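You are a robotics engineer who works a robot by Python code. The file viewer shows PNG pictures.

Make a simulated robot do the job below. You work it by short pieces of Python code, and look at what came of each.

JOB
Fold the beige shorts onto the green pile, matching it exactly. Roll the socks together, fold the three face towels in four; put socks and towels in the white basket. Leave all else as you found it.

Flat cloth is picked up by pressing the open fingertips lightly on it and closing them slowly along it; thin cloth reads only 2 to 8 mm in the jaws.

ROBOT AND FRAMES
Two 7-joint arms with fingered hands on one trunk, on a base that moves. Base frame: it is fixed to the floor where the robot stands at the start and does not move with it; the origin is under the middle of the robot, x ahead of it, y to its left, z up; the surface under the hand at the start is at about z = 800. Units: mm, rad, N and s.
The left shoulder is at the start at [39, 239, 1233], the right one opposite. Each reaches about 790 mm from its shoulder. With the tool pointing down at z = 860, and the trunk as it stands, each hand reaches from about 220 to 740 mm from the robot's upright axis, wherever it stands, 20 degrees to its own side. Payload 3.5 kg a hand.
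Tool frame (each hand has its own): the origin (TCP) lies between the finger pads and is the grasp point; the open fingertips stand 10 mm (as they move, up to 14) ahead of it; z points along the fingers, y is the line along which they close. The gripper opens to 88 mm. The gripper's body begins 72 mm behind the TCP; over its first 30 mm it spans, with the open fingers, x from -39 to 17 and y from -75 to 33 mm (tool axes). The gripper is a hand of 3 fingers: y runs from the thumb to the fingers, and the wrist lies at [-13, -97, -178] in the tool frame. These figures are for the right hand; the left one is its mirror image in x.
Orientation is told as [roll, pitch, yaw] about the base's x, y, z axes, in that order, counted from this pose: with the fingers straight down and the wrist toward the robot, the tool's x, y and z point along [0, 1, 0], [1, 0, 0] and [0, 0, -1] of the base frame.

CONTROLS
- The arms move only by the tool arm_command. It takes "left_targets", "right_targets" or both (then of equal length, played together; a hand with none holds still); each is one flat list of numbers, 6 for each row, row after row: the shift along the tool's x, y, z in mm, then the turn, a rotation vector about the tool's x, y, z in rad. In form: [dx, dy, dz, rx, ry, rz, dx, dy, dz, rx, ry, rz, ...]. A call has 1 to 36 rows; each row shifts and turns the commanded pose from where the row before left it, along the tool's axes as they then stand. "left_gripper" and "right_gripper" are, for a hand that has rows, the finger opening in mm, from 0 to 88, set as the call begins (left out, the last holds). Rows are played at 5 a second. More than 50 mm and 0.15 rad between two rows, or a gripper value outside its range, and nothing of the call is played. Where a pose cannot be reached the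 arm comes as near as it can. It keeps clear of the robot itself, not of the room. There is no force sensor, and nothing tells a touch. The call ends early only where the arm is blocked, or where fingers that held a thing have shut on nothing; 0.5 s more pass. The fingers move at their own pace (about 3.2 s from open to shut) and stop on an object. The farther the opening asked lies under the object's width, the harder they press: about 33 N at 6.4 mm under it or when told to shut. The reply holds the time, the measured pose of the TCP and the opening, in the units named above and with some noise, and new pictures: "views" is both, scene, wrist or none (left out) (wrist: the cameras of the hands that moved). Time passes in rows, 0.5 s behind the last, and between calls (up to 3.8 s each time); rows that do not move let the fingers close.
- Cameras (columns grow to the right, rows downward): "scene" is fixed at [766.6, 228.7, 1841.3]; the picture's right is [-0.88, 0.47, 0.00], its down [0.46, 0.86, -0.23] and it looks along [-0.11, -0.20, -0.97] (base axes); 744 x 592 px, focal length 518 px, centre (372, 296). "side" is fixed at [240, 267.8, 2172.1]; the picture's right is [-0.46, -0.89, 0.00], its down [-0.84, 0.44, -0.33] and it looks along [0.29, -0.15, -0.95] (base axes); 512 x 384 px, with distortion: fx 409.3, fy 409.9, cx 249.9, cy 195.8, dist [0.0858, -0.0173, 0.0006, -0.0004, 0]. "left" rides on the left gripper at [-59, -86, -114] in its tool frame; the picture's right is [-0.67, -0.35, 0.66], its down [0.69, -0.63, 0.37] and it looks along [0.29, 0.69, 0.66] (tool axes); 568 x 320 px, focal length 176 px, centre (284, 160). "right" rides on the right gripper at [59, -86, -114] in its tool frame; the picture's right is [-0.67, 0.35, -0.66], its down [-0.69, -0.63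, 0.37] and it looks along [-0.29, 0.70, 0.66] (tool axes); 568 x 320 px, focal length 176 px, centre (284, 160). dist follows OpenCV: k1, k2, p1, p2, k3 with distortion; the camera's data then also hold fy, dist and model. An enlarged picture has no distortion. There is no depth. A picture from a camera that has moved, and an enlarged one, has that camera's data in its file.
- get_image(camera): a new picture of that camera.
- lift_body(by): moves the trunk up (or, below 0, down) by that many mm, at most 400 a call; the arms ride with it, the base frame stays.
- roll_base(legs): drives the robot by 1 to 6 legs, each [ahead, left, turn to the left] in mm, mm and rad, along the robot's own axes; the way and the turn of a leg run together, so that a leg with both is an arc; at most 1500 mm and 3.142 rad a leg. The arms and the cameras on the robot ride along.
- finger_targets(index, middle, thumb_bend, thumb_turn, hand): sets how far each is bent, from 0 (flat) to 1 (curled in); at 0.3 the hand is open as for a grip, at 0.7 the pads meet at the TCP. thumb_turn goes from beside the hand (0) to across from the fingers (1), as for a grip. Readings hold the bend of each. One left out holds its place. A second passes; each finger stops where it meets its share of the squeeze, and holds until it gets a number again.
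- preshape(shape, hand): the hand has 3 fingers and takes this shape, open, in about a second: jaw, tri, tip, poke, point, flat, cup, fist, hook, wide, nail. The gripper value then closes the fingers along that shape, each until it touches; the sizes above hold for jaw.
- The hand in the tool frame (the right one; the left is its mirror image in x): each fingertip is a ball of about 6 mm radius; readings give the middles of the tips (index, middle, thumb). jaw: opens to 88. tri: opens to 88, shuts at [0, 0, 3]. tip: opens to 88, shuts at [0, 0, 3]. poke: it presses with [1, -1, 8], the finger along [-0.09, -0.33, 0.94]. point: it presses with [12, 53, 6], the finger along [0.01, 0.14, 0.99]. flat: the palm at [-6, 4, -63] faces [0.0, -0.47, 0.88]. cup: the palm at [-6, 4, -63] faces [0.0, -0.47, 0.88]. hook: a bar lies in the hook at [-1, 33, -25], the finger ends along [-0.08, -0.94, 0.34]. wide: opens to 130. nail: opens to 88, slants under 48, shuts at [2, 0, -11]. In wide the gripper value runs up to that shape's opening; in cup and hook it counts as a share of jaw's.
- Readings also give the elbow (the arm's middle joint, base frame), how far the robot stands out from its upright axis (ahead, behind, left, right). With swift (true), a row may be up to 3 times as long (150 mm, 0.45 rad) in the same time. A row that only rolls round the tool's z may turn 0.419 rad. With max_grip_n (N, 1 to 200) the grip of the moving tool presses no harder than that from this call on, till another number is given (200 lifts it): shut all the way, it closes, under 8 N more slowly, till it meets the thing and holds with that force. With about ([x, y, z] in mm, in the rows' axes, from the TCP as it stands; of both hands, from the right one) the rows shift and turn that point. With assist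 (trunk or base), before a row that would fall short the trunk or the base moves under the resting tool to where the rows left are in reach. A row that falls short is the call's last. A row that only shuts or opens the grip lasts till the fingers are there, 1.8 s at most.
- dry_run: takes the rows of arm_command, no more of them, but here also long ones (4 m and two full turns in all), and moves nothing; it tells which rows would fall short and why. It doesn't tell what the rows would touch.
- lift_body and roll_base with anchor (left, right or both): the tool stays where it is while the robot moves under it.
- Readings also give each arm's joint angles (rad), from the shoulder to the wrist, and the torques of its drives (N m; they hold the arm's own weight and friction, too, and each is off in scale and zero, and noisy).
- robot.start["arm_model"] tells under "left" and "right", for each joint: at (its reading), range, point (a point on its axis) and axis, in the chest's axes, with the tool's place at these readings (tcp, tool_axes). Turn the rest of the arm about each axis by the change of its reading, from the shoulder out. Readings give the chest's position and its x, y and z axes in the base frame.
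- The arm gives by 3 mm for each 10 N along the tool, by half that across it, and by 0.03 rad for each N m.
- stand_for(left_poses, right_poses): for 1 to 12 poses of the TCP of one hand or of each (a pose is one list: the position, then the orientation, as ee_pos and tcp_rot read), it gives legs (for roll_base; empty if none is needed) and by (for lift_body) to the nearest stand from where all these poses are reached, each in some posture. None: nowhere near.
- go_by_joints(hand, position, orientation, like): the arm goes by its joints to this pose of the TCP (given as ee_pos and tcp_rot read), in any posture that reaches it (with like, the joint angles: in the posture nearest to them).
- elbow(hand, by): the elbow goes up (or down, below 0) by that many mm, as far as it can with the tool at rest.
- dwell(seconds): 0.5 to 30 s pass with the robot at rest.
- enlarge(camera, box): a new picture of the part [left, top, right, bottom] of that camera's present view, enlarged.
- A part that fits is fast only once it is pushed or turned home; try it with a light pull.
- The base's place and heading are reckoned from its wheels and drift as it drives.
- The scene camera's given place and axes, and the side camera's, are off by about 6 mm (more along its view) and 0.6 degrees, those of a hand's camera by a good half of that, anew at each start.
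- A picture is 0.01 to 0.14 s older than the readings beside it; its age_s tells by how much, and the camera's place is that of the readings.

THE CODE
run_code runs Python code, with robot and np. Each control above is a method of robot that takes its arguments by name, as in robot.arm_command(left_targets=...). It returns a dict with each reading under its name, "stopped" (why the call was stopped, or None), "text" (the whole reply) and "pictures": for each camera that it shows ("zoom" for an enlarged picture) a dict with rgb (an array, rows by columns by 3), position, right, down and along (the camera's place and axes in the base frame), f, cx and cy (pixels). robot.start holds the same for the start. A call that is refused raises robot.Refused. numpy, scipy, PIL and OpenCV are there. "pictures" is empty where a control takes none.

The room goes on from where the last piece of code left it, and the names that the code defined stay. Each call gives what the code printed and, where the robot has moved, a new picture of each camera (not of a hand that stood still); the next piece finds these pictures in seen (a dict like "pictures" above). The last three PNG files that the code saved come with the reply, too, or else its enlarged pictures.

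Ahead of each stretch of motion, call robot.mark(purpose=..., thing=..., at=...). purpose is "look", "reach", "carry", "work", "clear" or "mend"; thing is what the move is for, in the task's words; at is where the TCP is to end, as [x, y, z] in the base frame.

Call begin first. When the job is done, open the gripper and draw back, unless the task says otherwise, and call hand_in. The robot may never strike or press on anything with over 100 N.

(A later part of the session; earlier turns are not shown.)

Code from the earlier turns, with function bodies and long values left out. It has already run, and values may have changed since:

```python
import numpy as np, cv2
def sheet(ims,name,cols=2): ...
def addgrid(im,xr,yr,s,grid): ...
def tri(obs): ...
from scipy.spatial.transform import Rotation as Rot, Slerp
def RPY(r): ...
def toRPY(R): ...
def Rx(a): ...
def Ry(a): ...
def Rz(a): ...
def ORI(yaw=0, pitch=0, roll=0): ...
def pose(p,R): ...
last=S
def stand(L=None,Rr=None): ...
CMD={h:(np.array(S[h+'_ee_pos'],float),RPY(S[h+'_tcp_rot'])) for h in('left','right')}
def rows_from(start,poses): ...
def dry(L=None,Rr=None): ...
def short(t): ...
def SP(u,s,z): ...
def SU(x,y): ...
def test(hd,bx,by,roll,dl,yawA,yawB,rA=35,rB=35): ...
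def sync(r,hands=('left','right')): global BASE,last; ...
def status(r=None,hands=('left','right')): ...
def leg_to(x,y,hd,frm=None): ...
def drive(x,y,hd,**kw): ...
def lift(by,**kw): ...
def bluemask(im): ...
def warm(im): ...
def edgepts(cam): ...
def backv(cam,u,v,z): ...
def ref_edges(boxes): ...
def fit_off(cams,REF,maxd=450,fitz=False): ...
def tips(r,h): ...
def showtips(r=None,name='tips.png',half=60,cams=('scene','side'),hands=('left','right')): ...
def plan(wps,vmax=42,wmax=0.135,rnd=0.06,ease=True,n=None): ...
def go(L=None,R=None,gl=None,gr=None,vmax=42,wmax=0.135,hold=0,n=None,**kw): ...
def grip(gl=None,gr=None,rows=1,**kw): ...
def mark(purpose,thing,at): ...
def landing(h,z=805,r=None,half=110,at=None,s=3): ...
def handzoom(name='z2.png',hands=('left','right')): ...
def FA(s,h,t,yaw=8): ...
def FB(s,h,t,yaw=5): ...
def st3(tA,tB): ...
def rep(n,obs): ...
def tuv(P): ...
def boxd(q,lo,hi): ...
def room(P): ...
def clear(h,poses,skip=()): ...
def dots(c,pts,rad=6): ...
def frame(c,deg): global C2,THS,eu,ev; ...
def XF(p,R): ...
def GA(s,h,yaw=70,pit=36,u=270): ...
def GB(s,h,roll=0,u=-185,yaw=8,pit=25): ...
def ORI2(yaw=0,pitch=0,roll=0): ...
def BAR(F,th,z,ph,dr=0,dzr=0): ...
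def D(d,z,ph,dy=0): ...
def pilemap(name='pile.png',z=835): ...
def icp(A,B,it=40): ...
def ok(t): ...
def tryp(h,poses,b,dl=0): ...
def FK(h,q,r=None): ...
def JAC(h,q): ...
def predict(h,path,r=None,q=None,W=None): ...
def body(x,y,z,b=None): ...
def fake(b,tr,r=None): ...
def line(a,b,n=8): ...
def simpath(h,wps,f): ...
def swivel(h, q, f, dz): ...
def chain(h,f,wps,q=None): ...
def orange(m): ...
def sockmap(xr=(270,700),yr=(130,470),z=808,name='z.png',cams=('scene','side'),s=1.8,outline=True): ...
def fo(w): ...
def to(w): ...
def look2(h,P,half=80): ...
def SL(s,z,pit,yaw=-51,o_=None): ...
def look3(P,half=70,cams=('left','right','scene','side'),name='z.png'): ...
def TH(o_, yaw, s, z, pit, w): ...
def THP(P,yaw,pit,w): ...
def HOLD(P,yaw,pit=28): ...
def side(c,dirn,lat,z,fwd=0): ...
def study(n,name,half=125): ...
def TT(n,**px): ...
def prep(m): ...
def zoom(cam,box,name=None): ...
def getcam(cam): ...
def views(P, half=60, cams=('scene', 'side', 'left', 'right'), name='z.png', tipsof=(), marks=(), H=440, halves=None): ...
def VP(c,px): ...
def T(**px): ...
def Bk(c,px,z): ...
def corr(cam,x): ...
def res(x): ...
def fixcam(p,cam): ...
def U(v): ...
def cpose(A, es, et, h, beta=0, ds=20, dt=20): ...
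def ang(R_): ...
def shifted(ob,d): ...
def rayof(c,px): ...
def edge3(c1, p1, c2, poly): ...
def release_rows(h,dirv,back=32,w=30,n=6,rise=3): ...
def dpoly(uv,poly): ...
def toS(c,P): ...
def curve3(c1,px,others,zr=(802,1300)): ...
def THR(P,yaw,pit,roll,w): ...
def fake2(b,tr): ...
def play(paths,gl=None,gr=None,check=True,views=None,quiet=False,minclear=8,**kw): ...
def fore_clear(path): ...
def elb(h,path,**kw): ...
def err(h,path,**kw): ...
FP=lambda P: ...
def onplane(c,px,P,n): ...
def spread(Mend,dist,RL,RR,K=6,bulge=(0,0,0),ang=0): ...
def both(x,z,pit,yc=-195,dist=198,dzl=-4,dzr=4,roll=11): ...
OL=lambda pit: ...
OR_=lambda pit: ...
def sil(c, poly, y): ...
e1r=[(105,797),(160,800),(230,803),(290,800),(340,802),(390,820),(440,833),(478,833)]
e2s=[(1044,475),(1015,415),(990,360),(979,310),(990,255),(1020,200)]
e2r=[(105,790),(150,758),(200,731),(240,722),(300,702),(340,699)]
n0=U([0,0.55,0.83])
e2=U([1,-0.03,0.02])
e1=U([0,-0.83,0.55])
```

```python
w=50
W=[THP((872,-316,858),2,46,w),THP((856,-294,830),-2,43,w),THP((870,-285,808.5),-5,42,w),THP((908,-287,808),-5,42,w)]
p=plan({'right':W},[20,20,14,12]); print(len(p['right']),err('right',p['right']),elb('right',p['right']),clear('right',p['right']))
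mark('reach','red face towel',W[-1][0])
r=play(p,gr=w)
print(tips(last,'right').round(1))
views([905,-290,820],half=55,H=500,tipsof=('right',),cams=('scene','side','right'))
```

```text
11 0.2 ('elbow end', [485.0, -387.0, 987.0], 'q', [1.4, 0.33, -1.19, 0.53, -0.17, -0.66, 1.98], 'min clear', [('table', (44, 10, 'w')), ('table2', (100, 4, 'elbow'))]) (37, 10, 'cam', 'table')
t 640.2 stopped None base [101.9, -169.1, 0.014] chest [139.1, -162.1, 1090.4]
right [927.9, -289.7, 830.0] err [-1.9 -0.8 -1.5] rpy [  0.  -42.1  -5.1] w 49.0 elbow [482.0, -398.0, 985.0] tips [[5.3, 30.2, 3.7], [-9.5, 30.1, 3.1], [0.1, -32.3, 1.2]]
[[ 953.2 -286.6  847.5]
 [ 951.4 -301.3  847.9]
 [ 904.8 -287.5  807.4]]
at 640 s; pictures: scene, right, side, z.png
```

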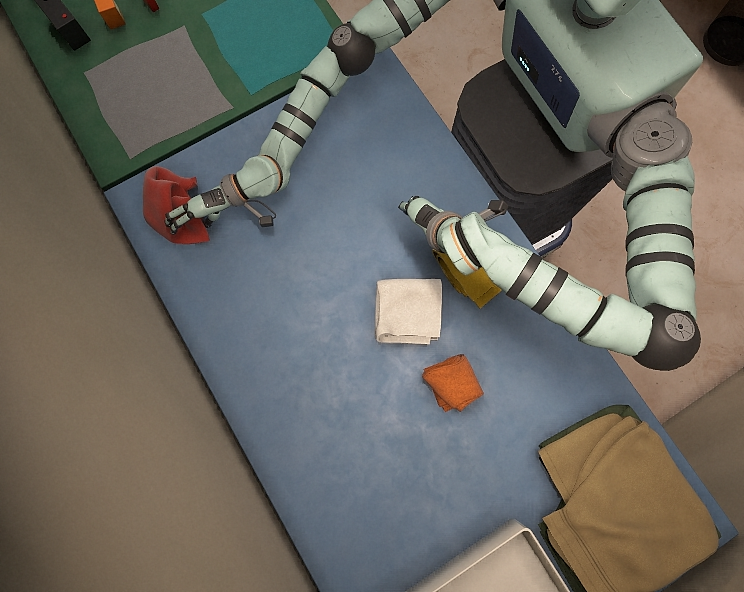

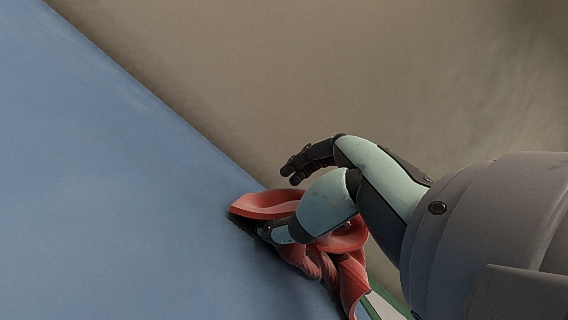

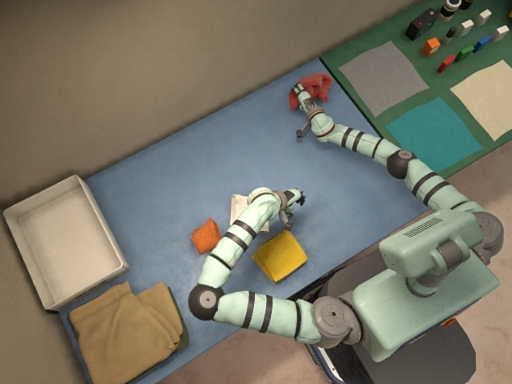

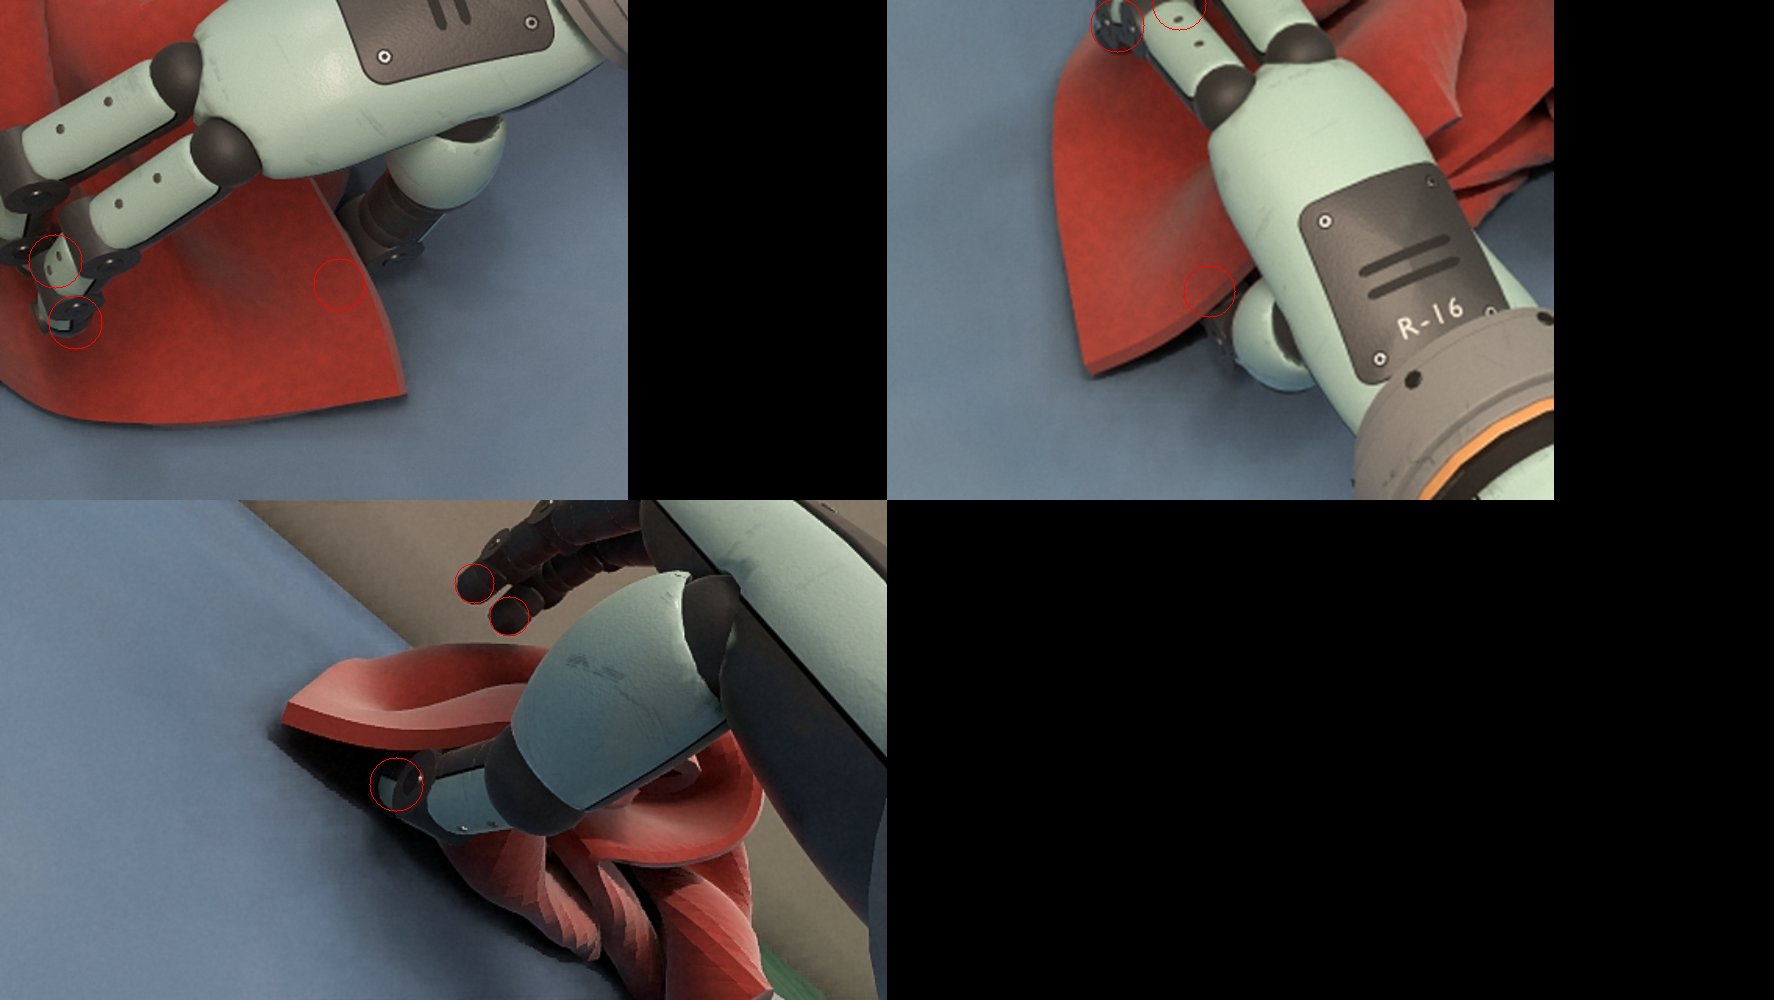

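```python
pa=[THP((912,-286,808.5),-5,42,50),THP((916,-284,810),-5,42,50)]
r=play({'right':pa},gr=50,quiet=True)
pa=[]
for i in range(1,10):
    wi=max(0,50-6.2*max(0,i-0.3)); s=min(1,i/3)
    pa.append(THP((916+1*s,-284,810+13*s),-5,42,wi))
mark('reach','red face towel',pa[-1][0])
r=play({'right':pa+[pa[-1]]},gr=0,max_grip_n=15)
print(tips(last,'right').round(1))
views([915,-285,825],half=50,H=500,tipsof=('right',),cams=('scene','side','right'))
```

```text
t 644.7 stopped None base [101.9, -169.1, 0.014] chest [139.1, -162.0, 1090.4]
right [918.3, -285.0, 828.8] err [-2.  -0.7 -1. ] rpy [  0.1 -42.   -5.1] w 0.0 elbow [481.0, -412.0, 983.0] tips [[5.6, 4.8, 3.8], [-9.9, 4.0, 5.2], [-0.1, -5.8, 4.4]]
[[ 924.9 -280.   829.2]
 [ 923.9 -295.4  827.6]
 [ 916.9 -285.   821.6]]
at 645 s; pictures: scene, right, side, z.png
```

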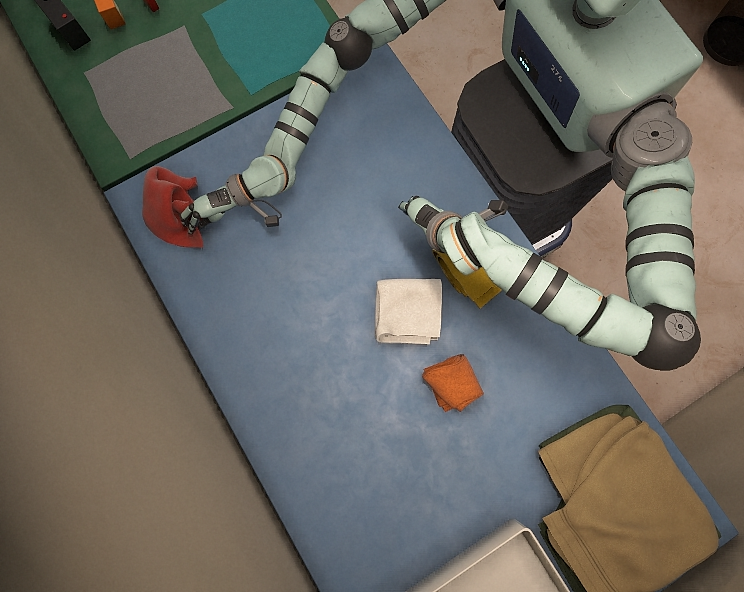

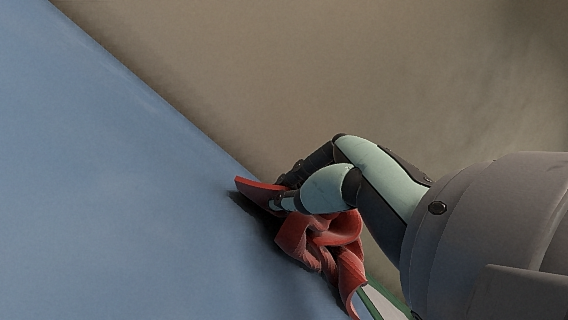

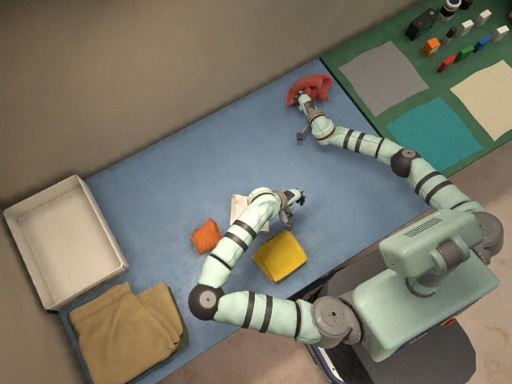

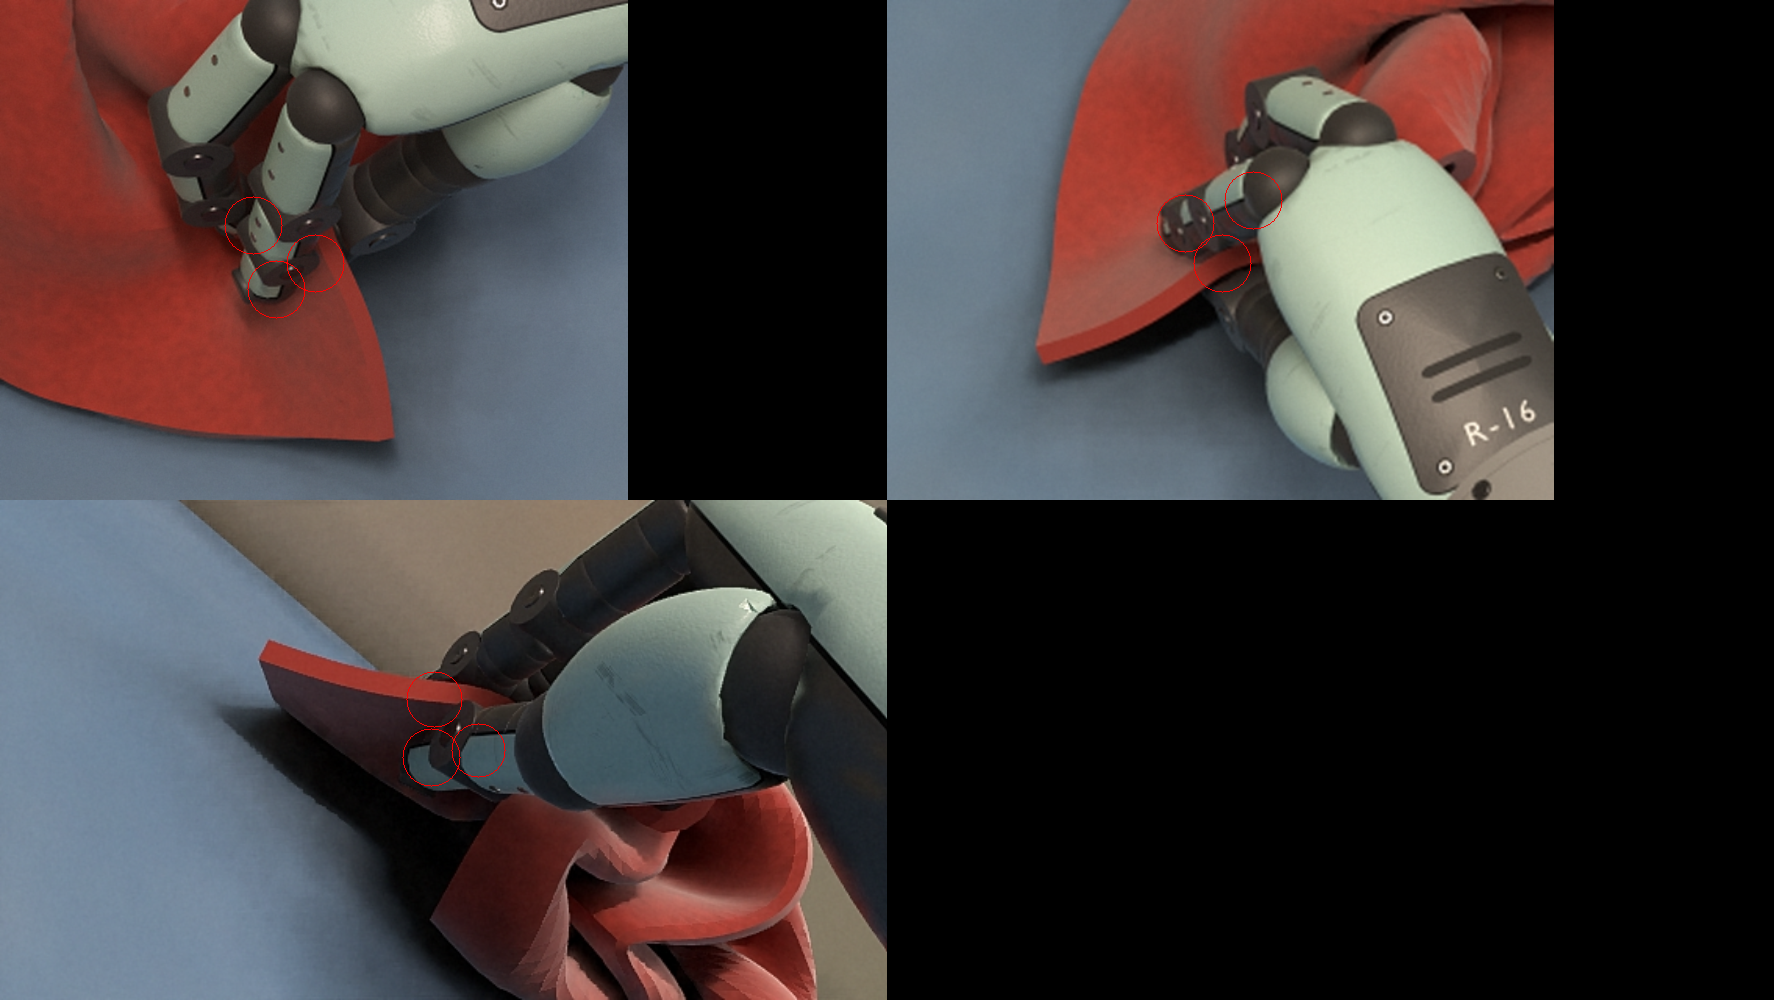

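```python
W=[((890,-255,880),ORI(10,40,0)),((820,-165,905),ORI(40,36,0)),((730,-175,875),ORI(68,35,0)),THP((650,-232,816),78,35,0)]
p=plan({'right':W},[28,34,30,24],0.125); print(len(p['right']),err('right',p['right']),elb('right',p['right']),clear('right',p['right']))
print(dry(Rr=p['right'])[:100])
mark('carry','red face towel',W[-1][0])
r=play(p)
print(tips(last,'right').round(1))
views([740,-230,815],half=150,H=500,tipsof=('right',))
```

```text
17 0.3 ('elbow end', [434.0, -582.0, 1037.0], 'q', [1.3, 1.03, -1.45, 1.54, -0.15, 0.57, 1.09], 'min clear', [('table', (47, 0, 'w')), ('table2', (69, 16, 'w'))]) (40, 0, 'cam', 'table')
every row is in reach
right fingertips at the last pose, as now bent (base frame): [[645.0, -221.0, 
t 649.1 stopped None base [101.8, -169.1, 0.014] chest [139.0, -162.7, 1089.6]
right [648.7, -227.7, 822.1] err [-2.2  0.3 -0.2] rpy [  0.2 -34.8  77.8] w 0.0 elbow [432.0, -584.0, 1043.0] tips [[5.6, 4.8, 3.8], [-10.6, 3.4, 4.4], [0.8, -5.8, 3.6]]
[[ 644.5 -220.6  821.7]
 [ 660.2 -224.7  820.4]
 [ 647.3 -230.2  815.8]]
at 649 s; pictures: scene, right, side, z.png
```

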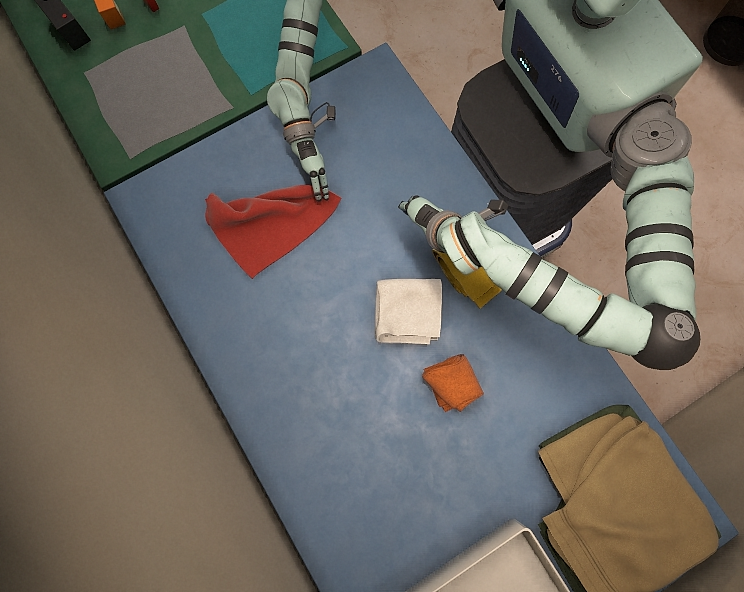

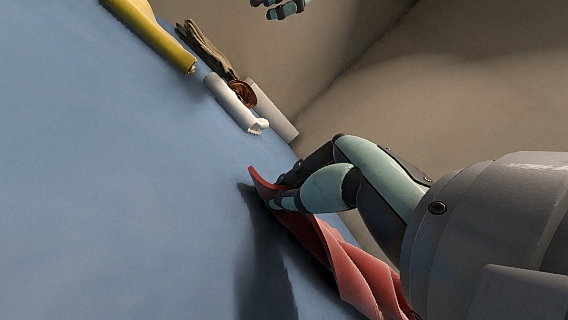

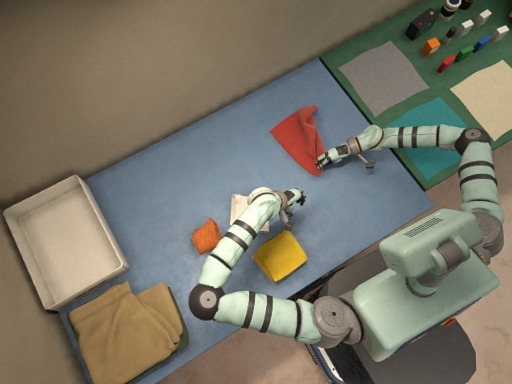

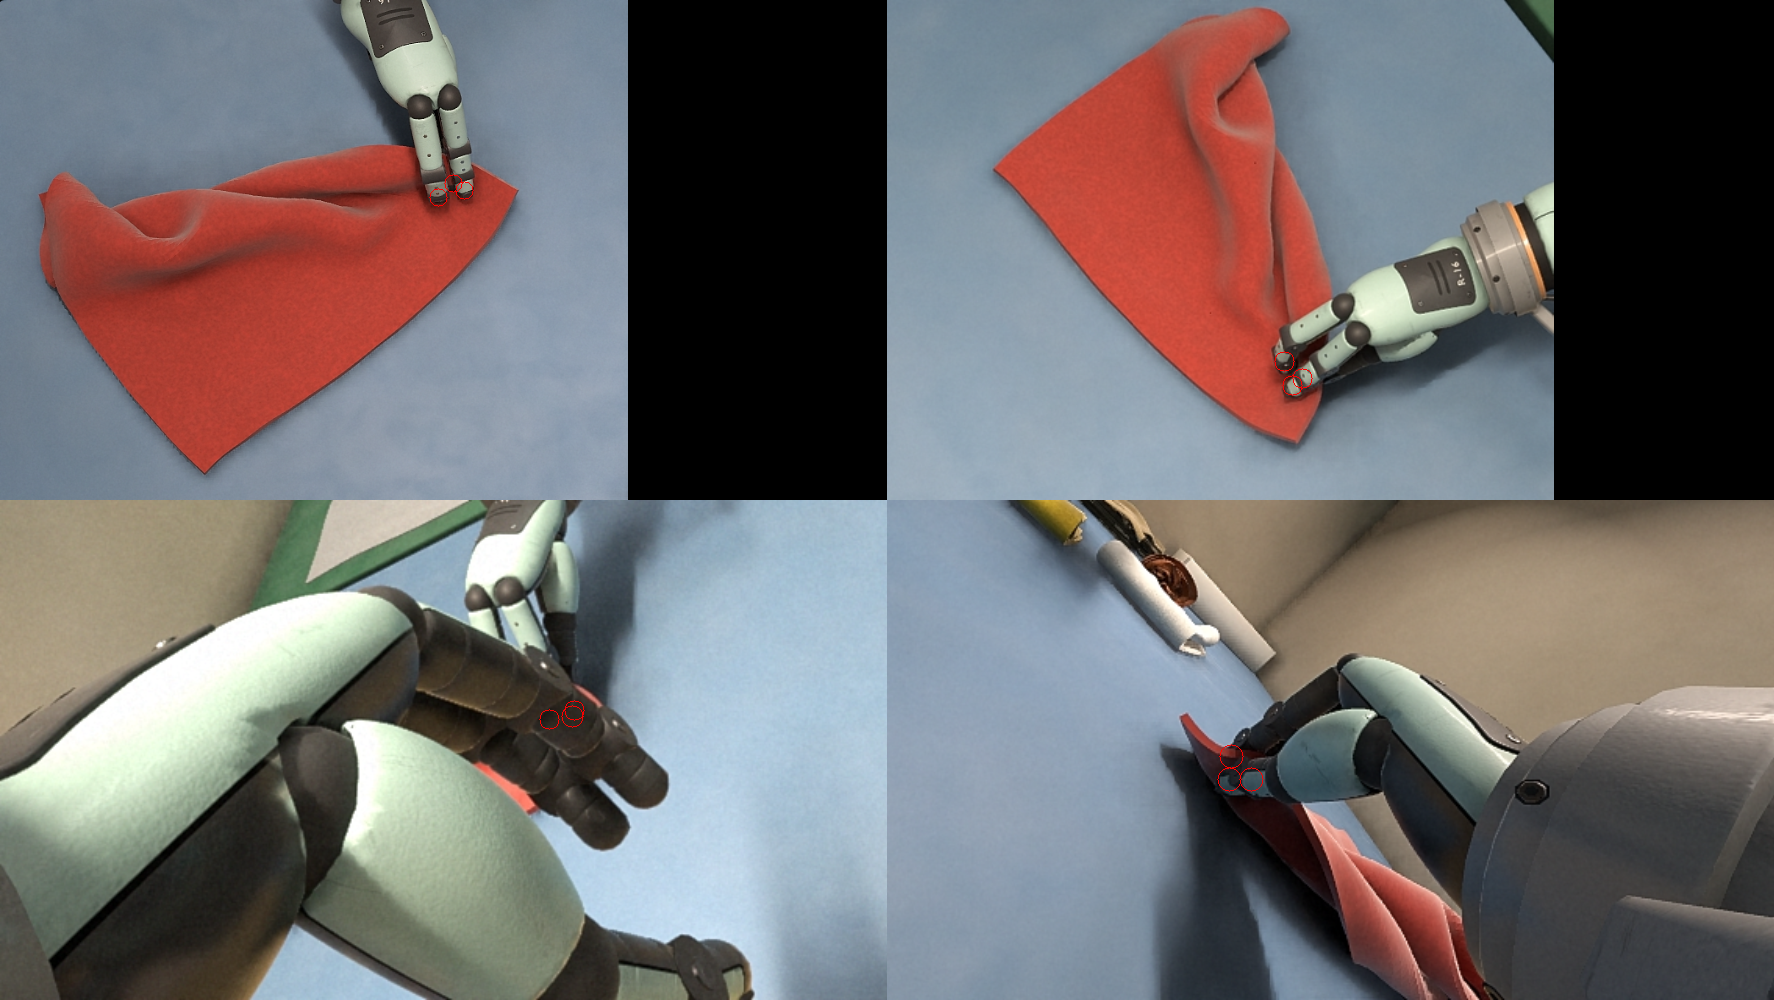

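```python
print('c3',Bk('scene',(205,472),804),'c1',T(scene=(518,190),side=(1298,443)))
WR=[((615,-250,862),ORI(75,37,5)),((575,-280,915),ORI(70,40,12))]
WL=[((590,-90,915),ORI(-62,18,-6)),THP((645,-140,862),-62,33,44)]
p=plan({'left':WL,'right':WR},26,0.125); print(len(p['right']))
for h in p: print(h,err(h,p[h]),elb(h,p[h]),clear(h,p[h]))
mark('reach','red face towel',(725,-190,820))
r=play(p,gl=44)
views([690,-220,830],half=140,H=500,tipsof=('left',))
```

```text
c3 [ 858.2 -141.9  804. ] c1 (array([ 614.4, -208.8,  813. ]), [0.7, 0.7])
10
left 0.3 ('elbow end', [432.0, 244.0, 1016.0], 'q', [1.26, 0.91, -1.18, 1.79, 1.26, -0.28, 0.18], 'min clear', [('white', (92, 9, 'w')), ('yellow', (109, 9, 'w'))]) (107, 9, 'cam', 'table')
right 0.3 ('elbow end', [353.0, -659.0, 1095.0], 'q', [1.23, 1.44, -1.35, 2.03, 0.14, 0.43, 1.18], 'min clear', [('table', (59, 0, 'w')), ('table2', (69, 0, 'w'))]) (47, 0, 'cam', 'table')
t 652.2 stopped None base [101.9, -169.1, 0.014] chest [138.6, -163.3, 1090.1]
left [656.0, -160.5, 878.2] err [ 0.3 -0.4 -1.9] rpy [  0.1 -33.  -62.2] w 42.2 elbow [429.0, 245.0, 1016.0] tips [[-5.3, 28.8, 2.8], [8.9, 28.0, 3.1], [-0.1, -28.1, 2.1]]
right [573.2, -280.1, 914.5] err [-1.8 -0.1 -0.5] rpy [ 15.8 -38.8  60.1] w 0.0 elbow [350.0, -660.0, 1097.0] tips [[5.6, 4.8, 3.8], [-10.6, 3.4, 4.4], [0.8, -5.8, 3.6]]
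at 652 s; pictures: scene, right, left, side, z.png
```

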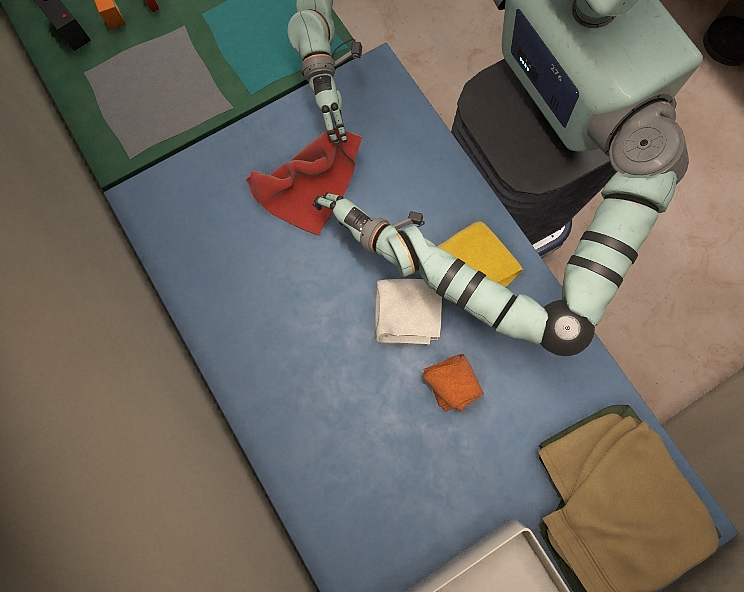

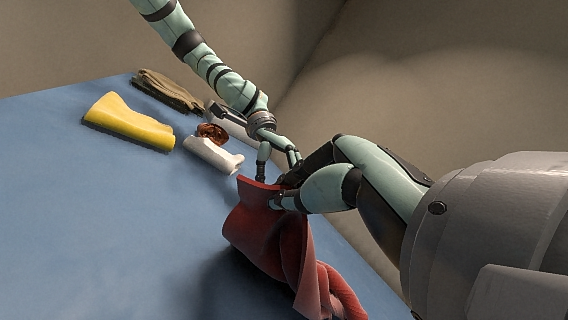

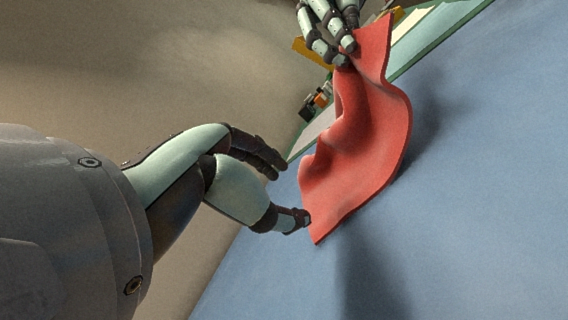

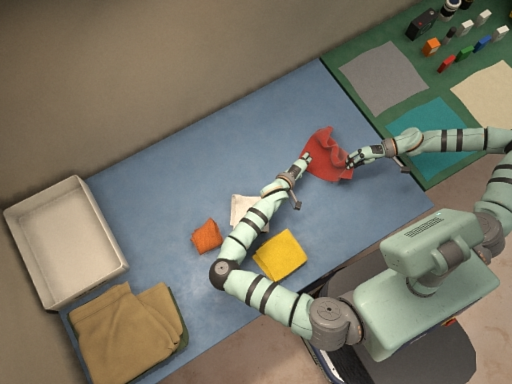

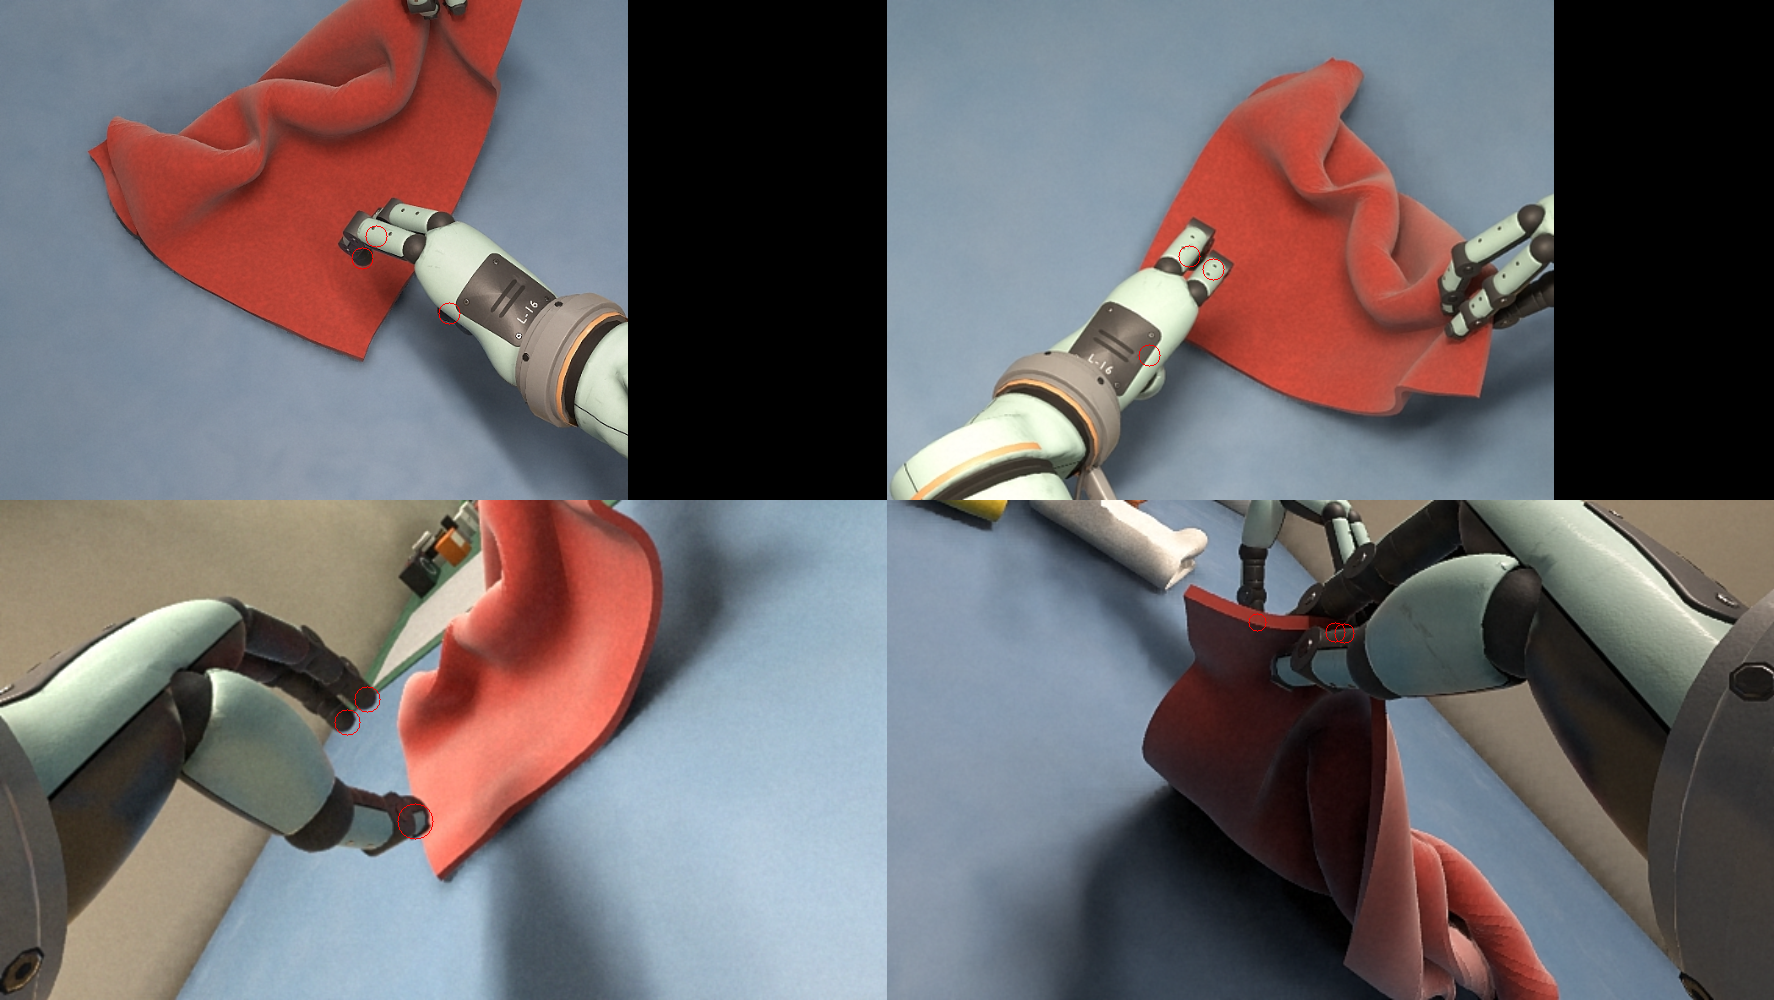

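```python
print('c3',T(scene=(363,360),left=(441,878)),Bk('scene',(363,359),804))
el=[(441,875),(480,842),(510,812),(550,786),(590,752),(620,712),(645,660),(657,600),(650,550),(625,518),(600,500)]
for p in [(375,335),(388,312),(403,290),(460,205),(475,165),(488,125),(496,90)]: print(' e2',edge3('scene',p,'left',el))
for p in [(1190,342),(1230,364),(1280,389),(1330,406),(1380,414),(1400,400)]: print(' e2s',edge3('side',p,'left',el))
print('side edge',[Bk('scene',p,804).tolist() for p in [(330,345),(270,318),(200,285),(150,250)]])
print('c1',T(side=(1480,396),right=(1189,590)))
```

```text
c3 (array([ 694.5, -158.7,  807.8]), [0.0, 0.0]) [ 694.  -160.6  804. ]
 e2 (array([ 681.8, -168.9,  807.6]), 0.0)
 e2 (array([ 668.9, -178. ,  807.3]), 0.1)
 e2 (array([ 655.7, -184.7,  809.5]), 0.1)
 e2 (array([ 603.6, -214.2,  813. ]), 0.1)
 e2 (array([ 586.3, -228.1,  821.6]), 0.2)
 e2 (array([ 571.2, -239.7,  836.7]), 0.1)
 e2 (array([ 562.7, -244.3,  862.7]), 0.1)
 e2s (array([ 656.8, -179.8,  811.9]), 0.1)
 e2s (array([ 636. , -194.1,  808.4]), 0.2)
 e2s (array([ 609.4, -209.9,  811.6]), 0.1)
 e2s (array([ 584.7, -224.6,  824.5]), 0.0)
 e2s (array([ 561.3, -234.2,  857.1]), 0.9)
 e2s (array([ 564.1, -250.4,  850.5]), 0.2)
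side edge [[706.7, -177.0, 804.0], [729.5, -207.6, 804.0], [755.9, -244.5, 804.0], [771.9, -277.4, 804.0]]
c1 (array([ 534.1, -265.7,  910.3]), [1.8, 1.8])
at 652 s; pictures: none, as the robot has not moved
```

```python
WR=[((578,-285,988),ORI(70,40,12))]
WL=[THP((598,-165,835),-58,33,44)]
p=plan({'left':WL,'right':WR},20,0.125); print(len(p['right']))
for h in p: print(h,err(h,p[h]),elb(h,p[h]),clear(h,p[h]))
mark('reach','red face towel',(630,-220,820))
r=play(p,gl=44)
views([630,-230,840],half=100,H=500,tipsof=('left',))
```

```text
6
left 0.2 ('elbow end', [397.0, 229.0, 930.0], 'q', [0.95, 0.75, -0.93, 1.94, 0.83, -0.58, 0.52], 'min clear', [('yellow', (49, 5, 'fore0')), ('white', (67, 5, 'fore2'))]) (80, 5, 'cam', 'table')
right 0.2 ('elbow end', [341.0, -662.0, 1142.0], 'q', [1.47, 1.55, -1.42, 2.08, 0.08, 0.46, 1.41], 'min clear', [('table2', (115, 0, 'w')), ('table', (134, 0, 'w'))]) (115, 0, 'wrist', 'table2')
t 654.3 stopped None base [101.8, -169.1, 0.014] chest [138.4, -163.5, 1090.1]
left [609.6, -185.2, 851.4] err [-0.5 -0.9 -1.7] rpy [  0.1 -32.9 -58.6] w 42.2 elbow [396.0, 230.0, 931.0] tips [[-5.3, 28.8, 2.8], [8.9, 28.0, 3.1], [-0.1, -28.1, 2.1]]
right [576.4, -285.4, 987.3] err [-1.6 -0.4 -0.7] rpy [ 15.8 -38.8  59.6] w 0.0 elbow [336.0, -663.0, 1144.0] tips [[5.6, 4.8, 3.8], [-10.6, 3.4, 4.4], [0.8, -5.8, 3.6]]
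at 654 s; pictures: scene, right, left, side, z.png
```

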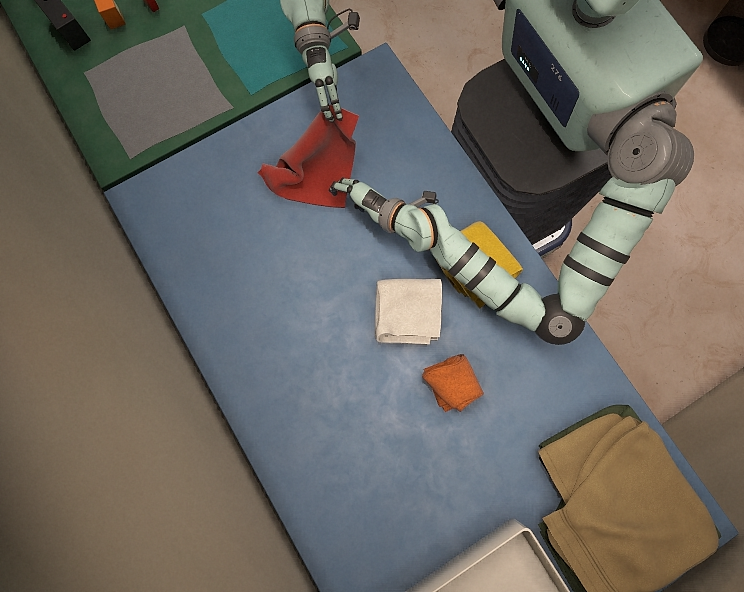

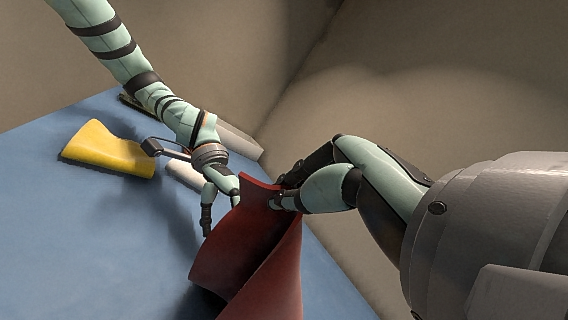

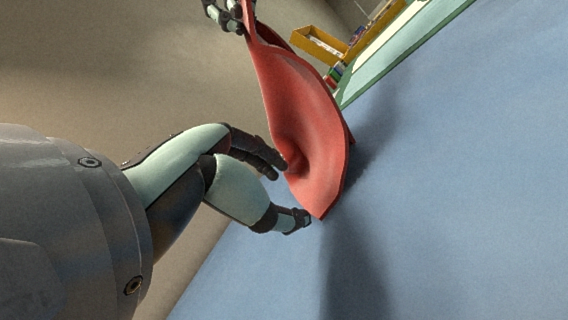

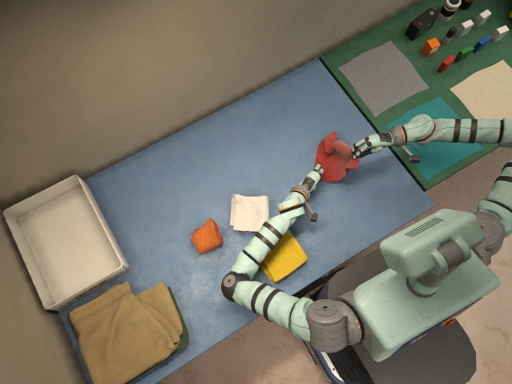

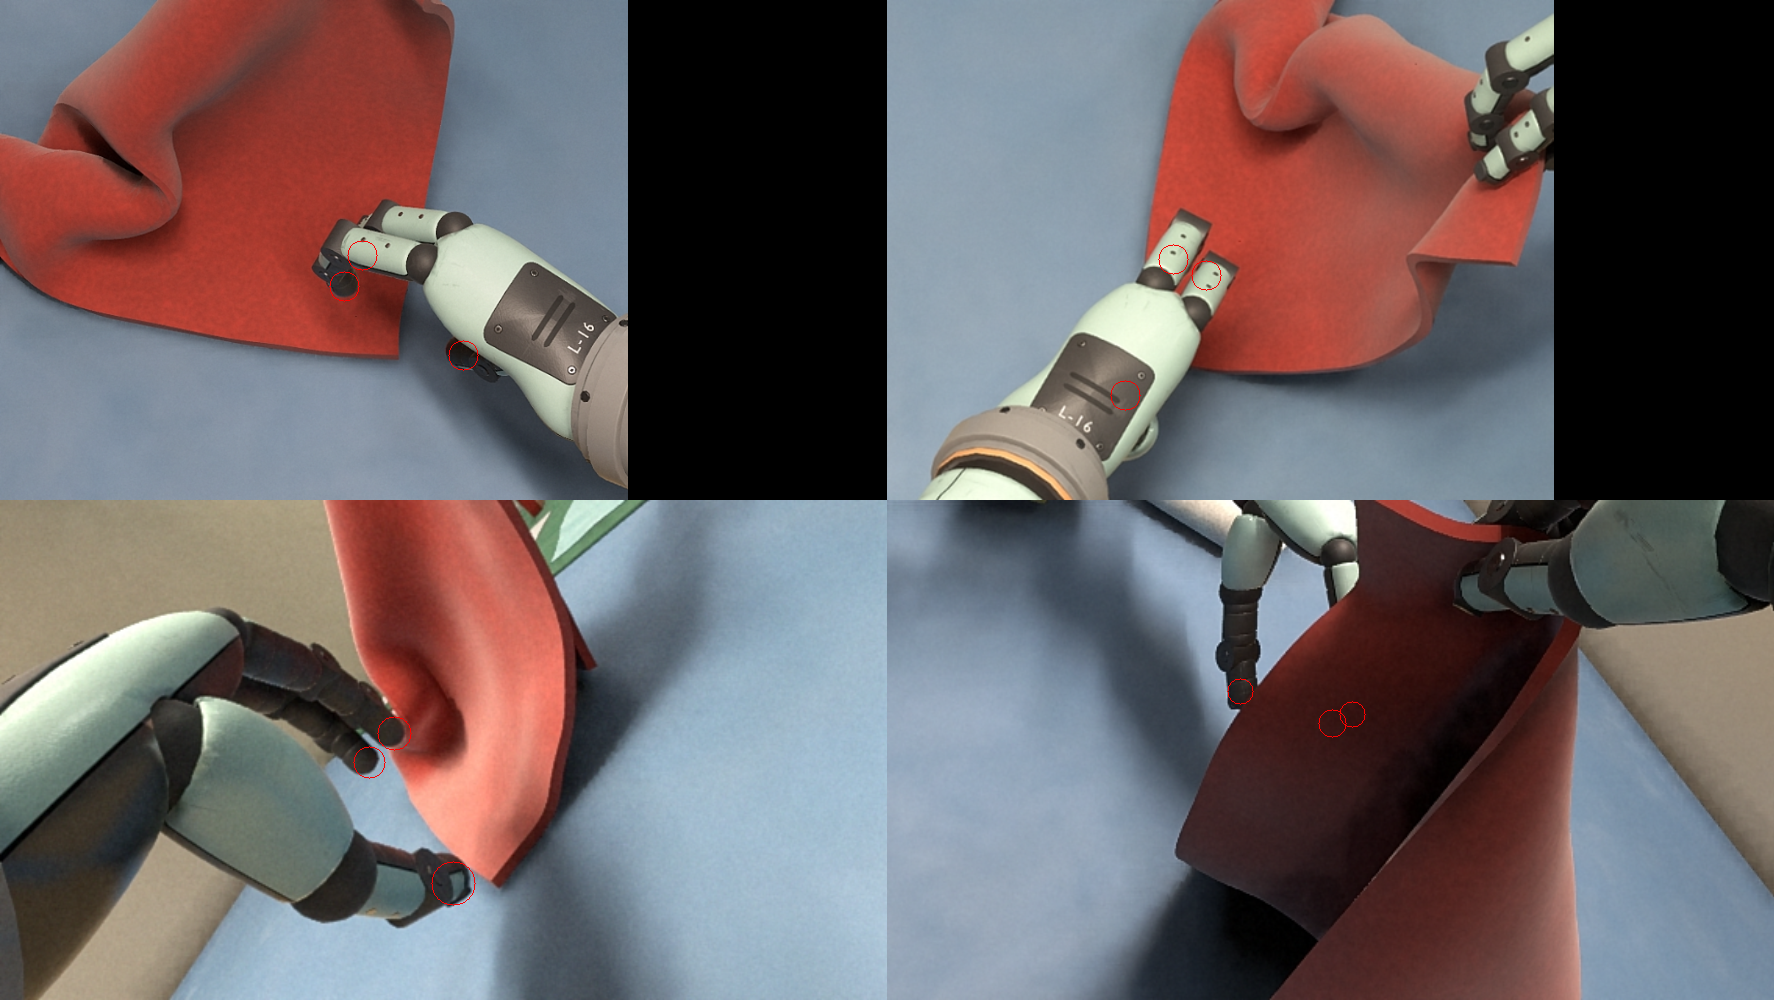

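```python
print('c3',T(scene=(399,357),left=(498,884)))
el=[(498,882),(520,850),(545,820),(556,780),(568,730),(571,680),(568,630),(550,580),(530,535),(510,500)]
for p in [(399,330),(403,305),(428,195),(435,150),(445,90),(453,30)]: print(' e2',edge3('scene',p,'left',el))
for p in [(1200,369),(1240,373),(1290,374),(1340,367),(1390,354),(1425,330)]: print(' e2s',edge3('side',p,'left',el))
print('side edge',[Bk('scene',p,804).tolist() for p in [(350,355),(280,344),(180,327),(90,308)]])
print(tips(last,'left').round(1))
for yaw,pit,roll in [(-48,33,0),(-48,30,15),(-40,30,15)]:
    W=[THR((582,-195,812),yaw,pit,roll,44),THR((605,-228,809),yaw,pit,roll,44),THR((625,-215,809),yaw,pit,roll,44)]
    p=plan({'left':W},14); print(yaw,pit,roll,err('left',p['left']),elb('left',p['left']),clear('left',p['left']))
```

```text
c3 (array([ 616.8, -188.5,  807. ]), [0.3, 0.3])
 e2 (array([ 611.3, -199.2,  807.1]), 0.1)
 e2 (array([ 604.7, -208.3,  806.9]), 0.1)
 e2 (array([ 577.2, -236.6,  830.2]), 0.1)
 e2 (array([ 568.3, -246.4,  843.5]), 0.1)
 e2 (array([ 558.5, -254.4,  871.2]), 0.1)
 e2 (array([ 552.5, -263.3,  890.6]), 4.7)
 e2s (array([ 600. , -206.6,  809.6]), 0.1)
 e2s (array([ 589.1, -217.2,  817.5]), 0.1)
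 e2s (array([ 576.5, -230.3,  829.6]), 0.0)
 e2s (array([ 566.2, -243.5,  845.3]), 0.1)
 e2s (array([ 552.8, -249. ,  883. ]), 0.0)
 e2s (array([ 555.4, -263.4,  888.1]), 1.7)
side edge [[633.6, -200.3, 804.0], [656.8, -218.2, 804.0], [689.7, -244.3, 804.0], [718.7, -269.4, 804.0]]
[[ 618.5 -209.9  864.7]
 [ 630.3 -202.1  864. ]
 [ 597.8 -166.1  834.4]]
-48 33 0 0.4 ('elbow end', [390.0, 155.0, 876.0], 'q', [0.88, 0.45, -0.84, 1.78, 0.54, -0.76, 0.67], 'min clear', [('yellow', (-25, 6, 'elbow')), ('table', (4, 4, 'elbow'))]) (54, 9, 'cam', 'table')
-48 30 15 0.3 ('elbow end', [395.0, 140.0, 877.0], 'q', [0.91, 0.41, -0.9, 1.81, 0.41, -0.94, 0.66], 'min clear', [('yellow', (-28, 5, 'elbow')), ('table', (5, 4, 'elbow'))]) (42, 9, 'cam', 'table')
-40 30 15 0.3 ('elbow end', [384.0, 120.0, 861.0], 'q', [0.86, 0.33, -0.87, 1.82, 0.29, -1.1, 0.78], 'min clear', [('yellow', (-46, 4, 'elbow')), ('table', (-11, 4, 'elbow'))]) (42, 9, 'cam', 'table')
at 654 s; pictures: none, as the robot has not moved
```

```python
mark('reach','red face towel',(628,-225,826))
r=robot.elbow(hand='left',by=170); sync(r,['left']); status(r,['left'])
for yaw,pit,roll in [(-44,33,-12),(-48,33,-15)]:
    W=[THR((572,-200,814),yaw,pit,roll,44),THR((600,-232,809.5),yaw,pit,roll,44),THR((619,-217,811),yaw,pit,roll,44)]
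    p=plan({'left':W},14); print(yaw,pit,roll,err('left',p['left']),elb('left',p['left']),clear('left',p['left']),dry(L=p['left'])[:50])
```

```text
t 656.1 stopped None base [101.8, -169.1, 0.014] chest [138.7, -163.6, 1089.9]
left [610.2, -185.1, 851.0] err [0. 0. 0.] rpy [  0.2 -33.  -58.6] w 42.2 elbow [461.0, 214.0, 1096.0] tips [[-5.3, 28.8, 2.8], [8.9, 28.0, 3.1], [-0.1, -28.1, 2.1]]
-44 33 -12 0.3 ('elbow end', [480.0, 165.0, 1057.0], 'q', [1.57, 0.7, -1.72, 1.79, -0.13, -0.69, 2.32], 'min clear', [('yellow', (38, 3, 'w')), ('white', (62, 1, 'w'))]) (55, 7, 'palm', 'table') every row is in reach
left fingertips at the last 
-48 33 -15 0.3 ('elbow end', [477.0, 172.0, 1050.0], 'q', [1.54, 0.71, -1.69, 1.75, -0.25, -0.52, 2.34], 'min clear', [('yellow', (35, 4, 'w')), ('white', (57, 2, 'w'))]) (53, 6, 'ring', 'table') every row is in reach
left fingertips at the last
at 656 s; pictures: scene, side
```

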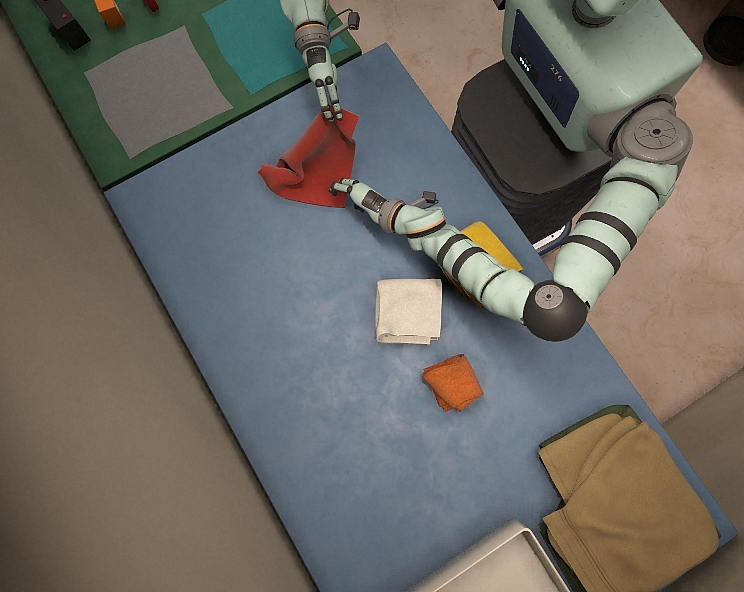

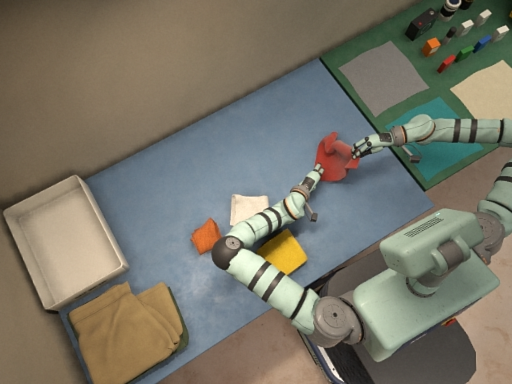

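```python
yaw,pit,roll=-44,33,-12
W=[THR((563,-206,813),yaw,pit,roll,44),THR((596,-238,809.5),yaw,pit,roll,44),THR((620,-216,812),yaw,pit,roll,44)]
p=plan({'left':W},[18,12,10]); print(len(p['left']),elb('left',p['left']))
mark('reach','red face towel',W[-1][0])
r=play(p,gl=44)
print(tips(last,'left').round(1))
views([620,-215,820],half=55,H=500,tipsof=('left',))
```

```text
12 ('elbow end', [480.0, 165.0, 1057.0], 'q', [1.57, 0.7, -1.72, 1.79, -0.13, -0.68, 2.32], 'min clear', [('yellow', (39, 3, 'w')), ('white', (63, 1, 'w'))])
t 658.9 stopped None base [101.9, -169.1, 0.014] chest [138.4, -163.8, 1090.8]
left [638.9, -229.0, 829.8] err [-0.1  0.1  0.1] rpy [-14.2 -32.2 -36.2] w 42.2 elbow [478.0, 166.0, 1060.0] tips [[-5.3, 28.8, 2.8], [8.9, 28.0, 3.1], [-0.1, -28.1, 2.1]]
[[ 655.7 -248.5  844. ]
 [ 664.9 -238.3  840.3]
 [ 620.2 -216.1  813.1]]
at 659 s; pictures: scene, left, side, z.png
```

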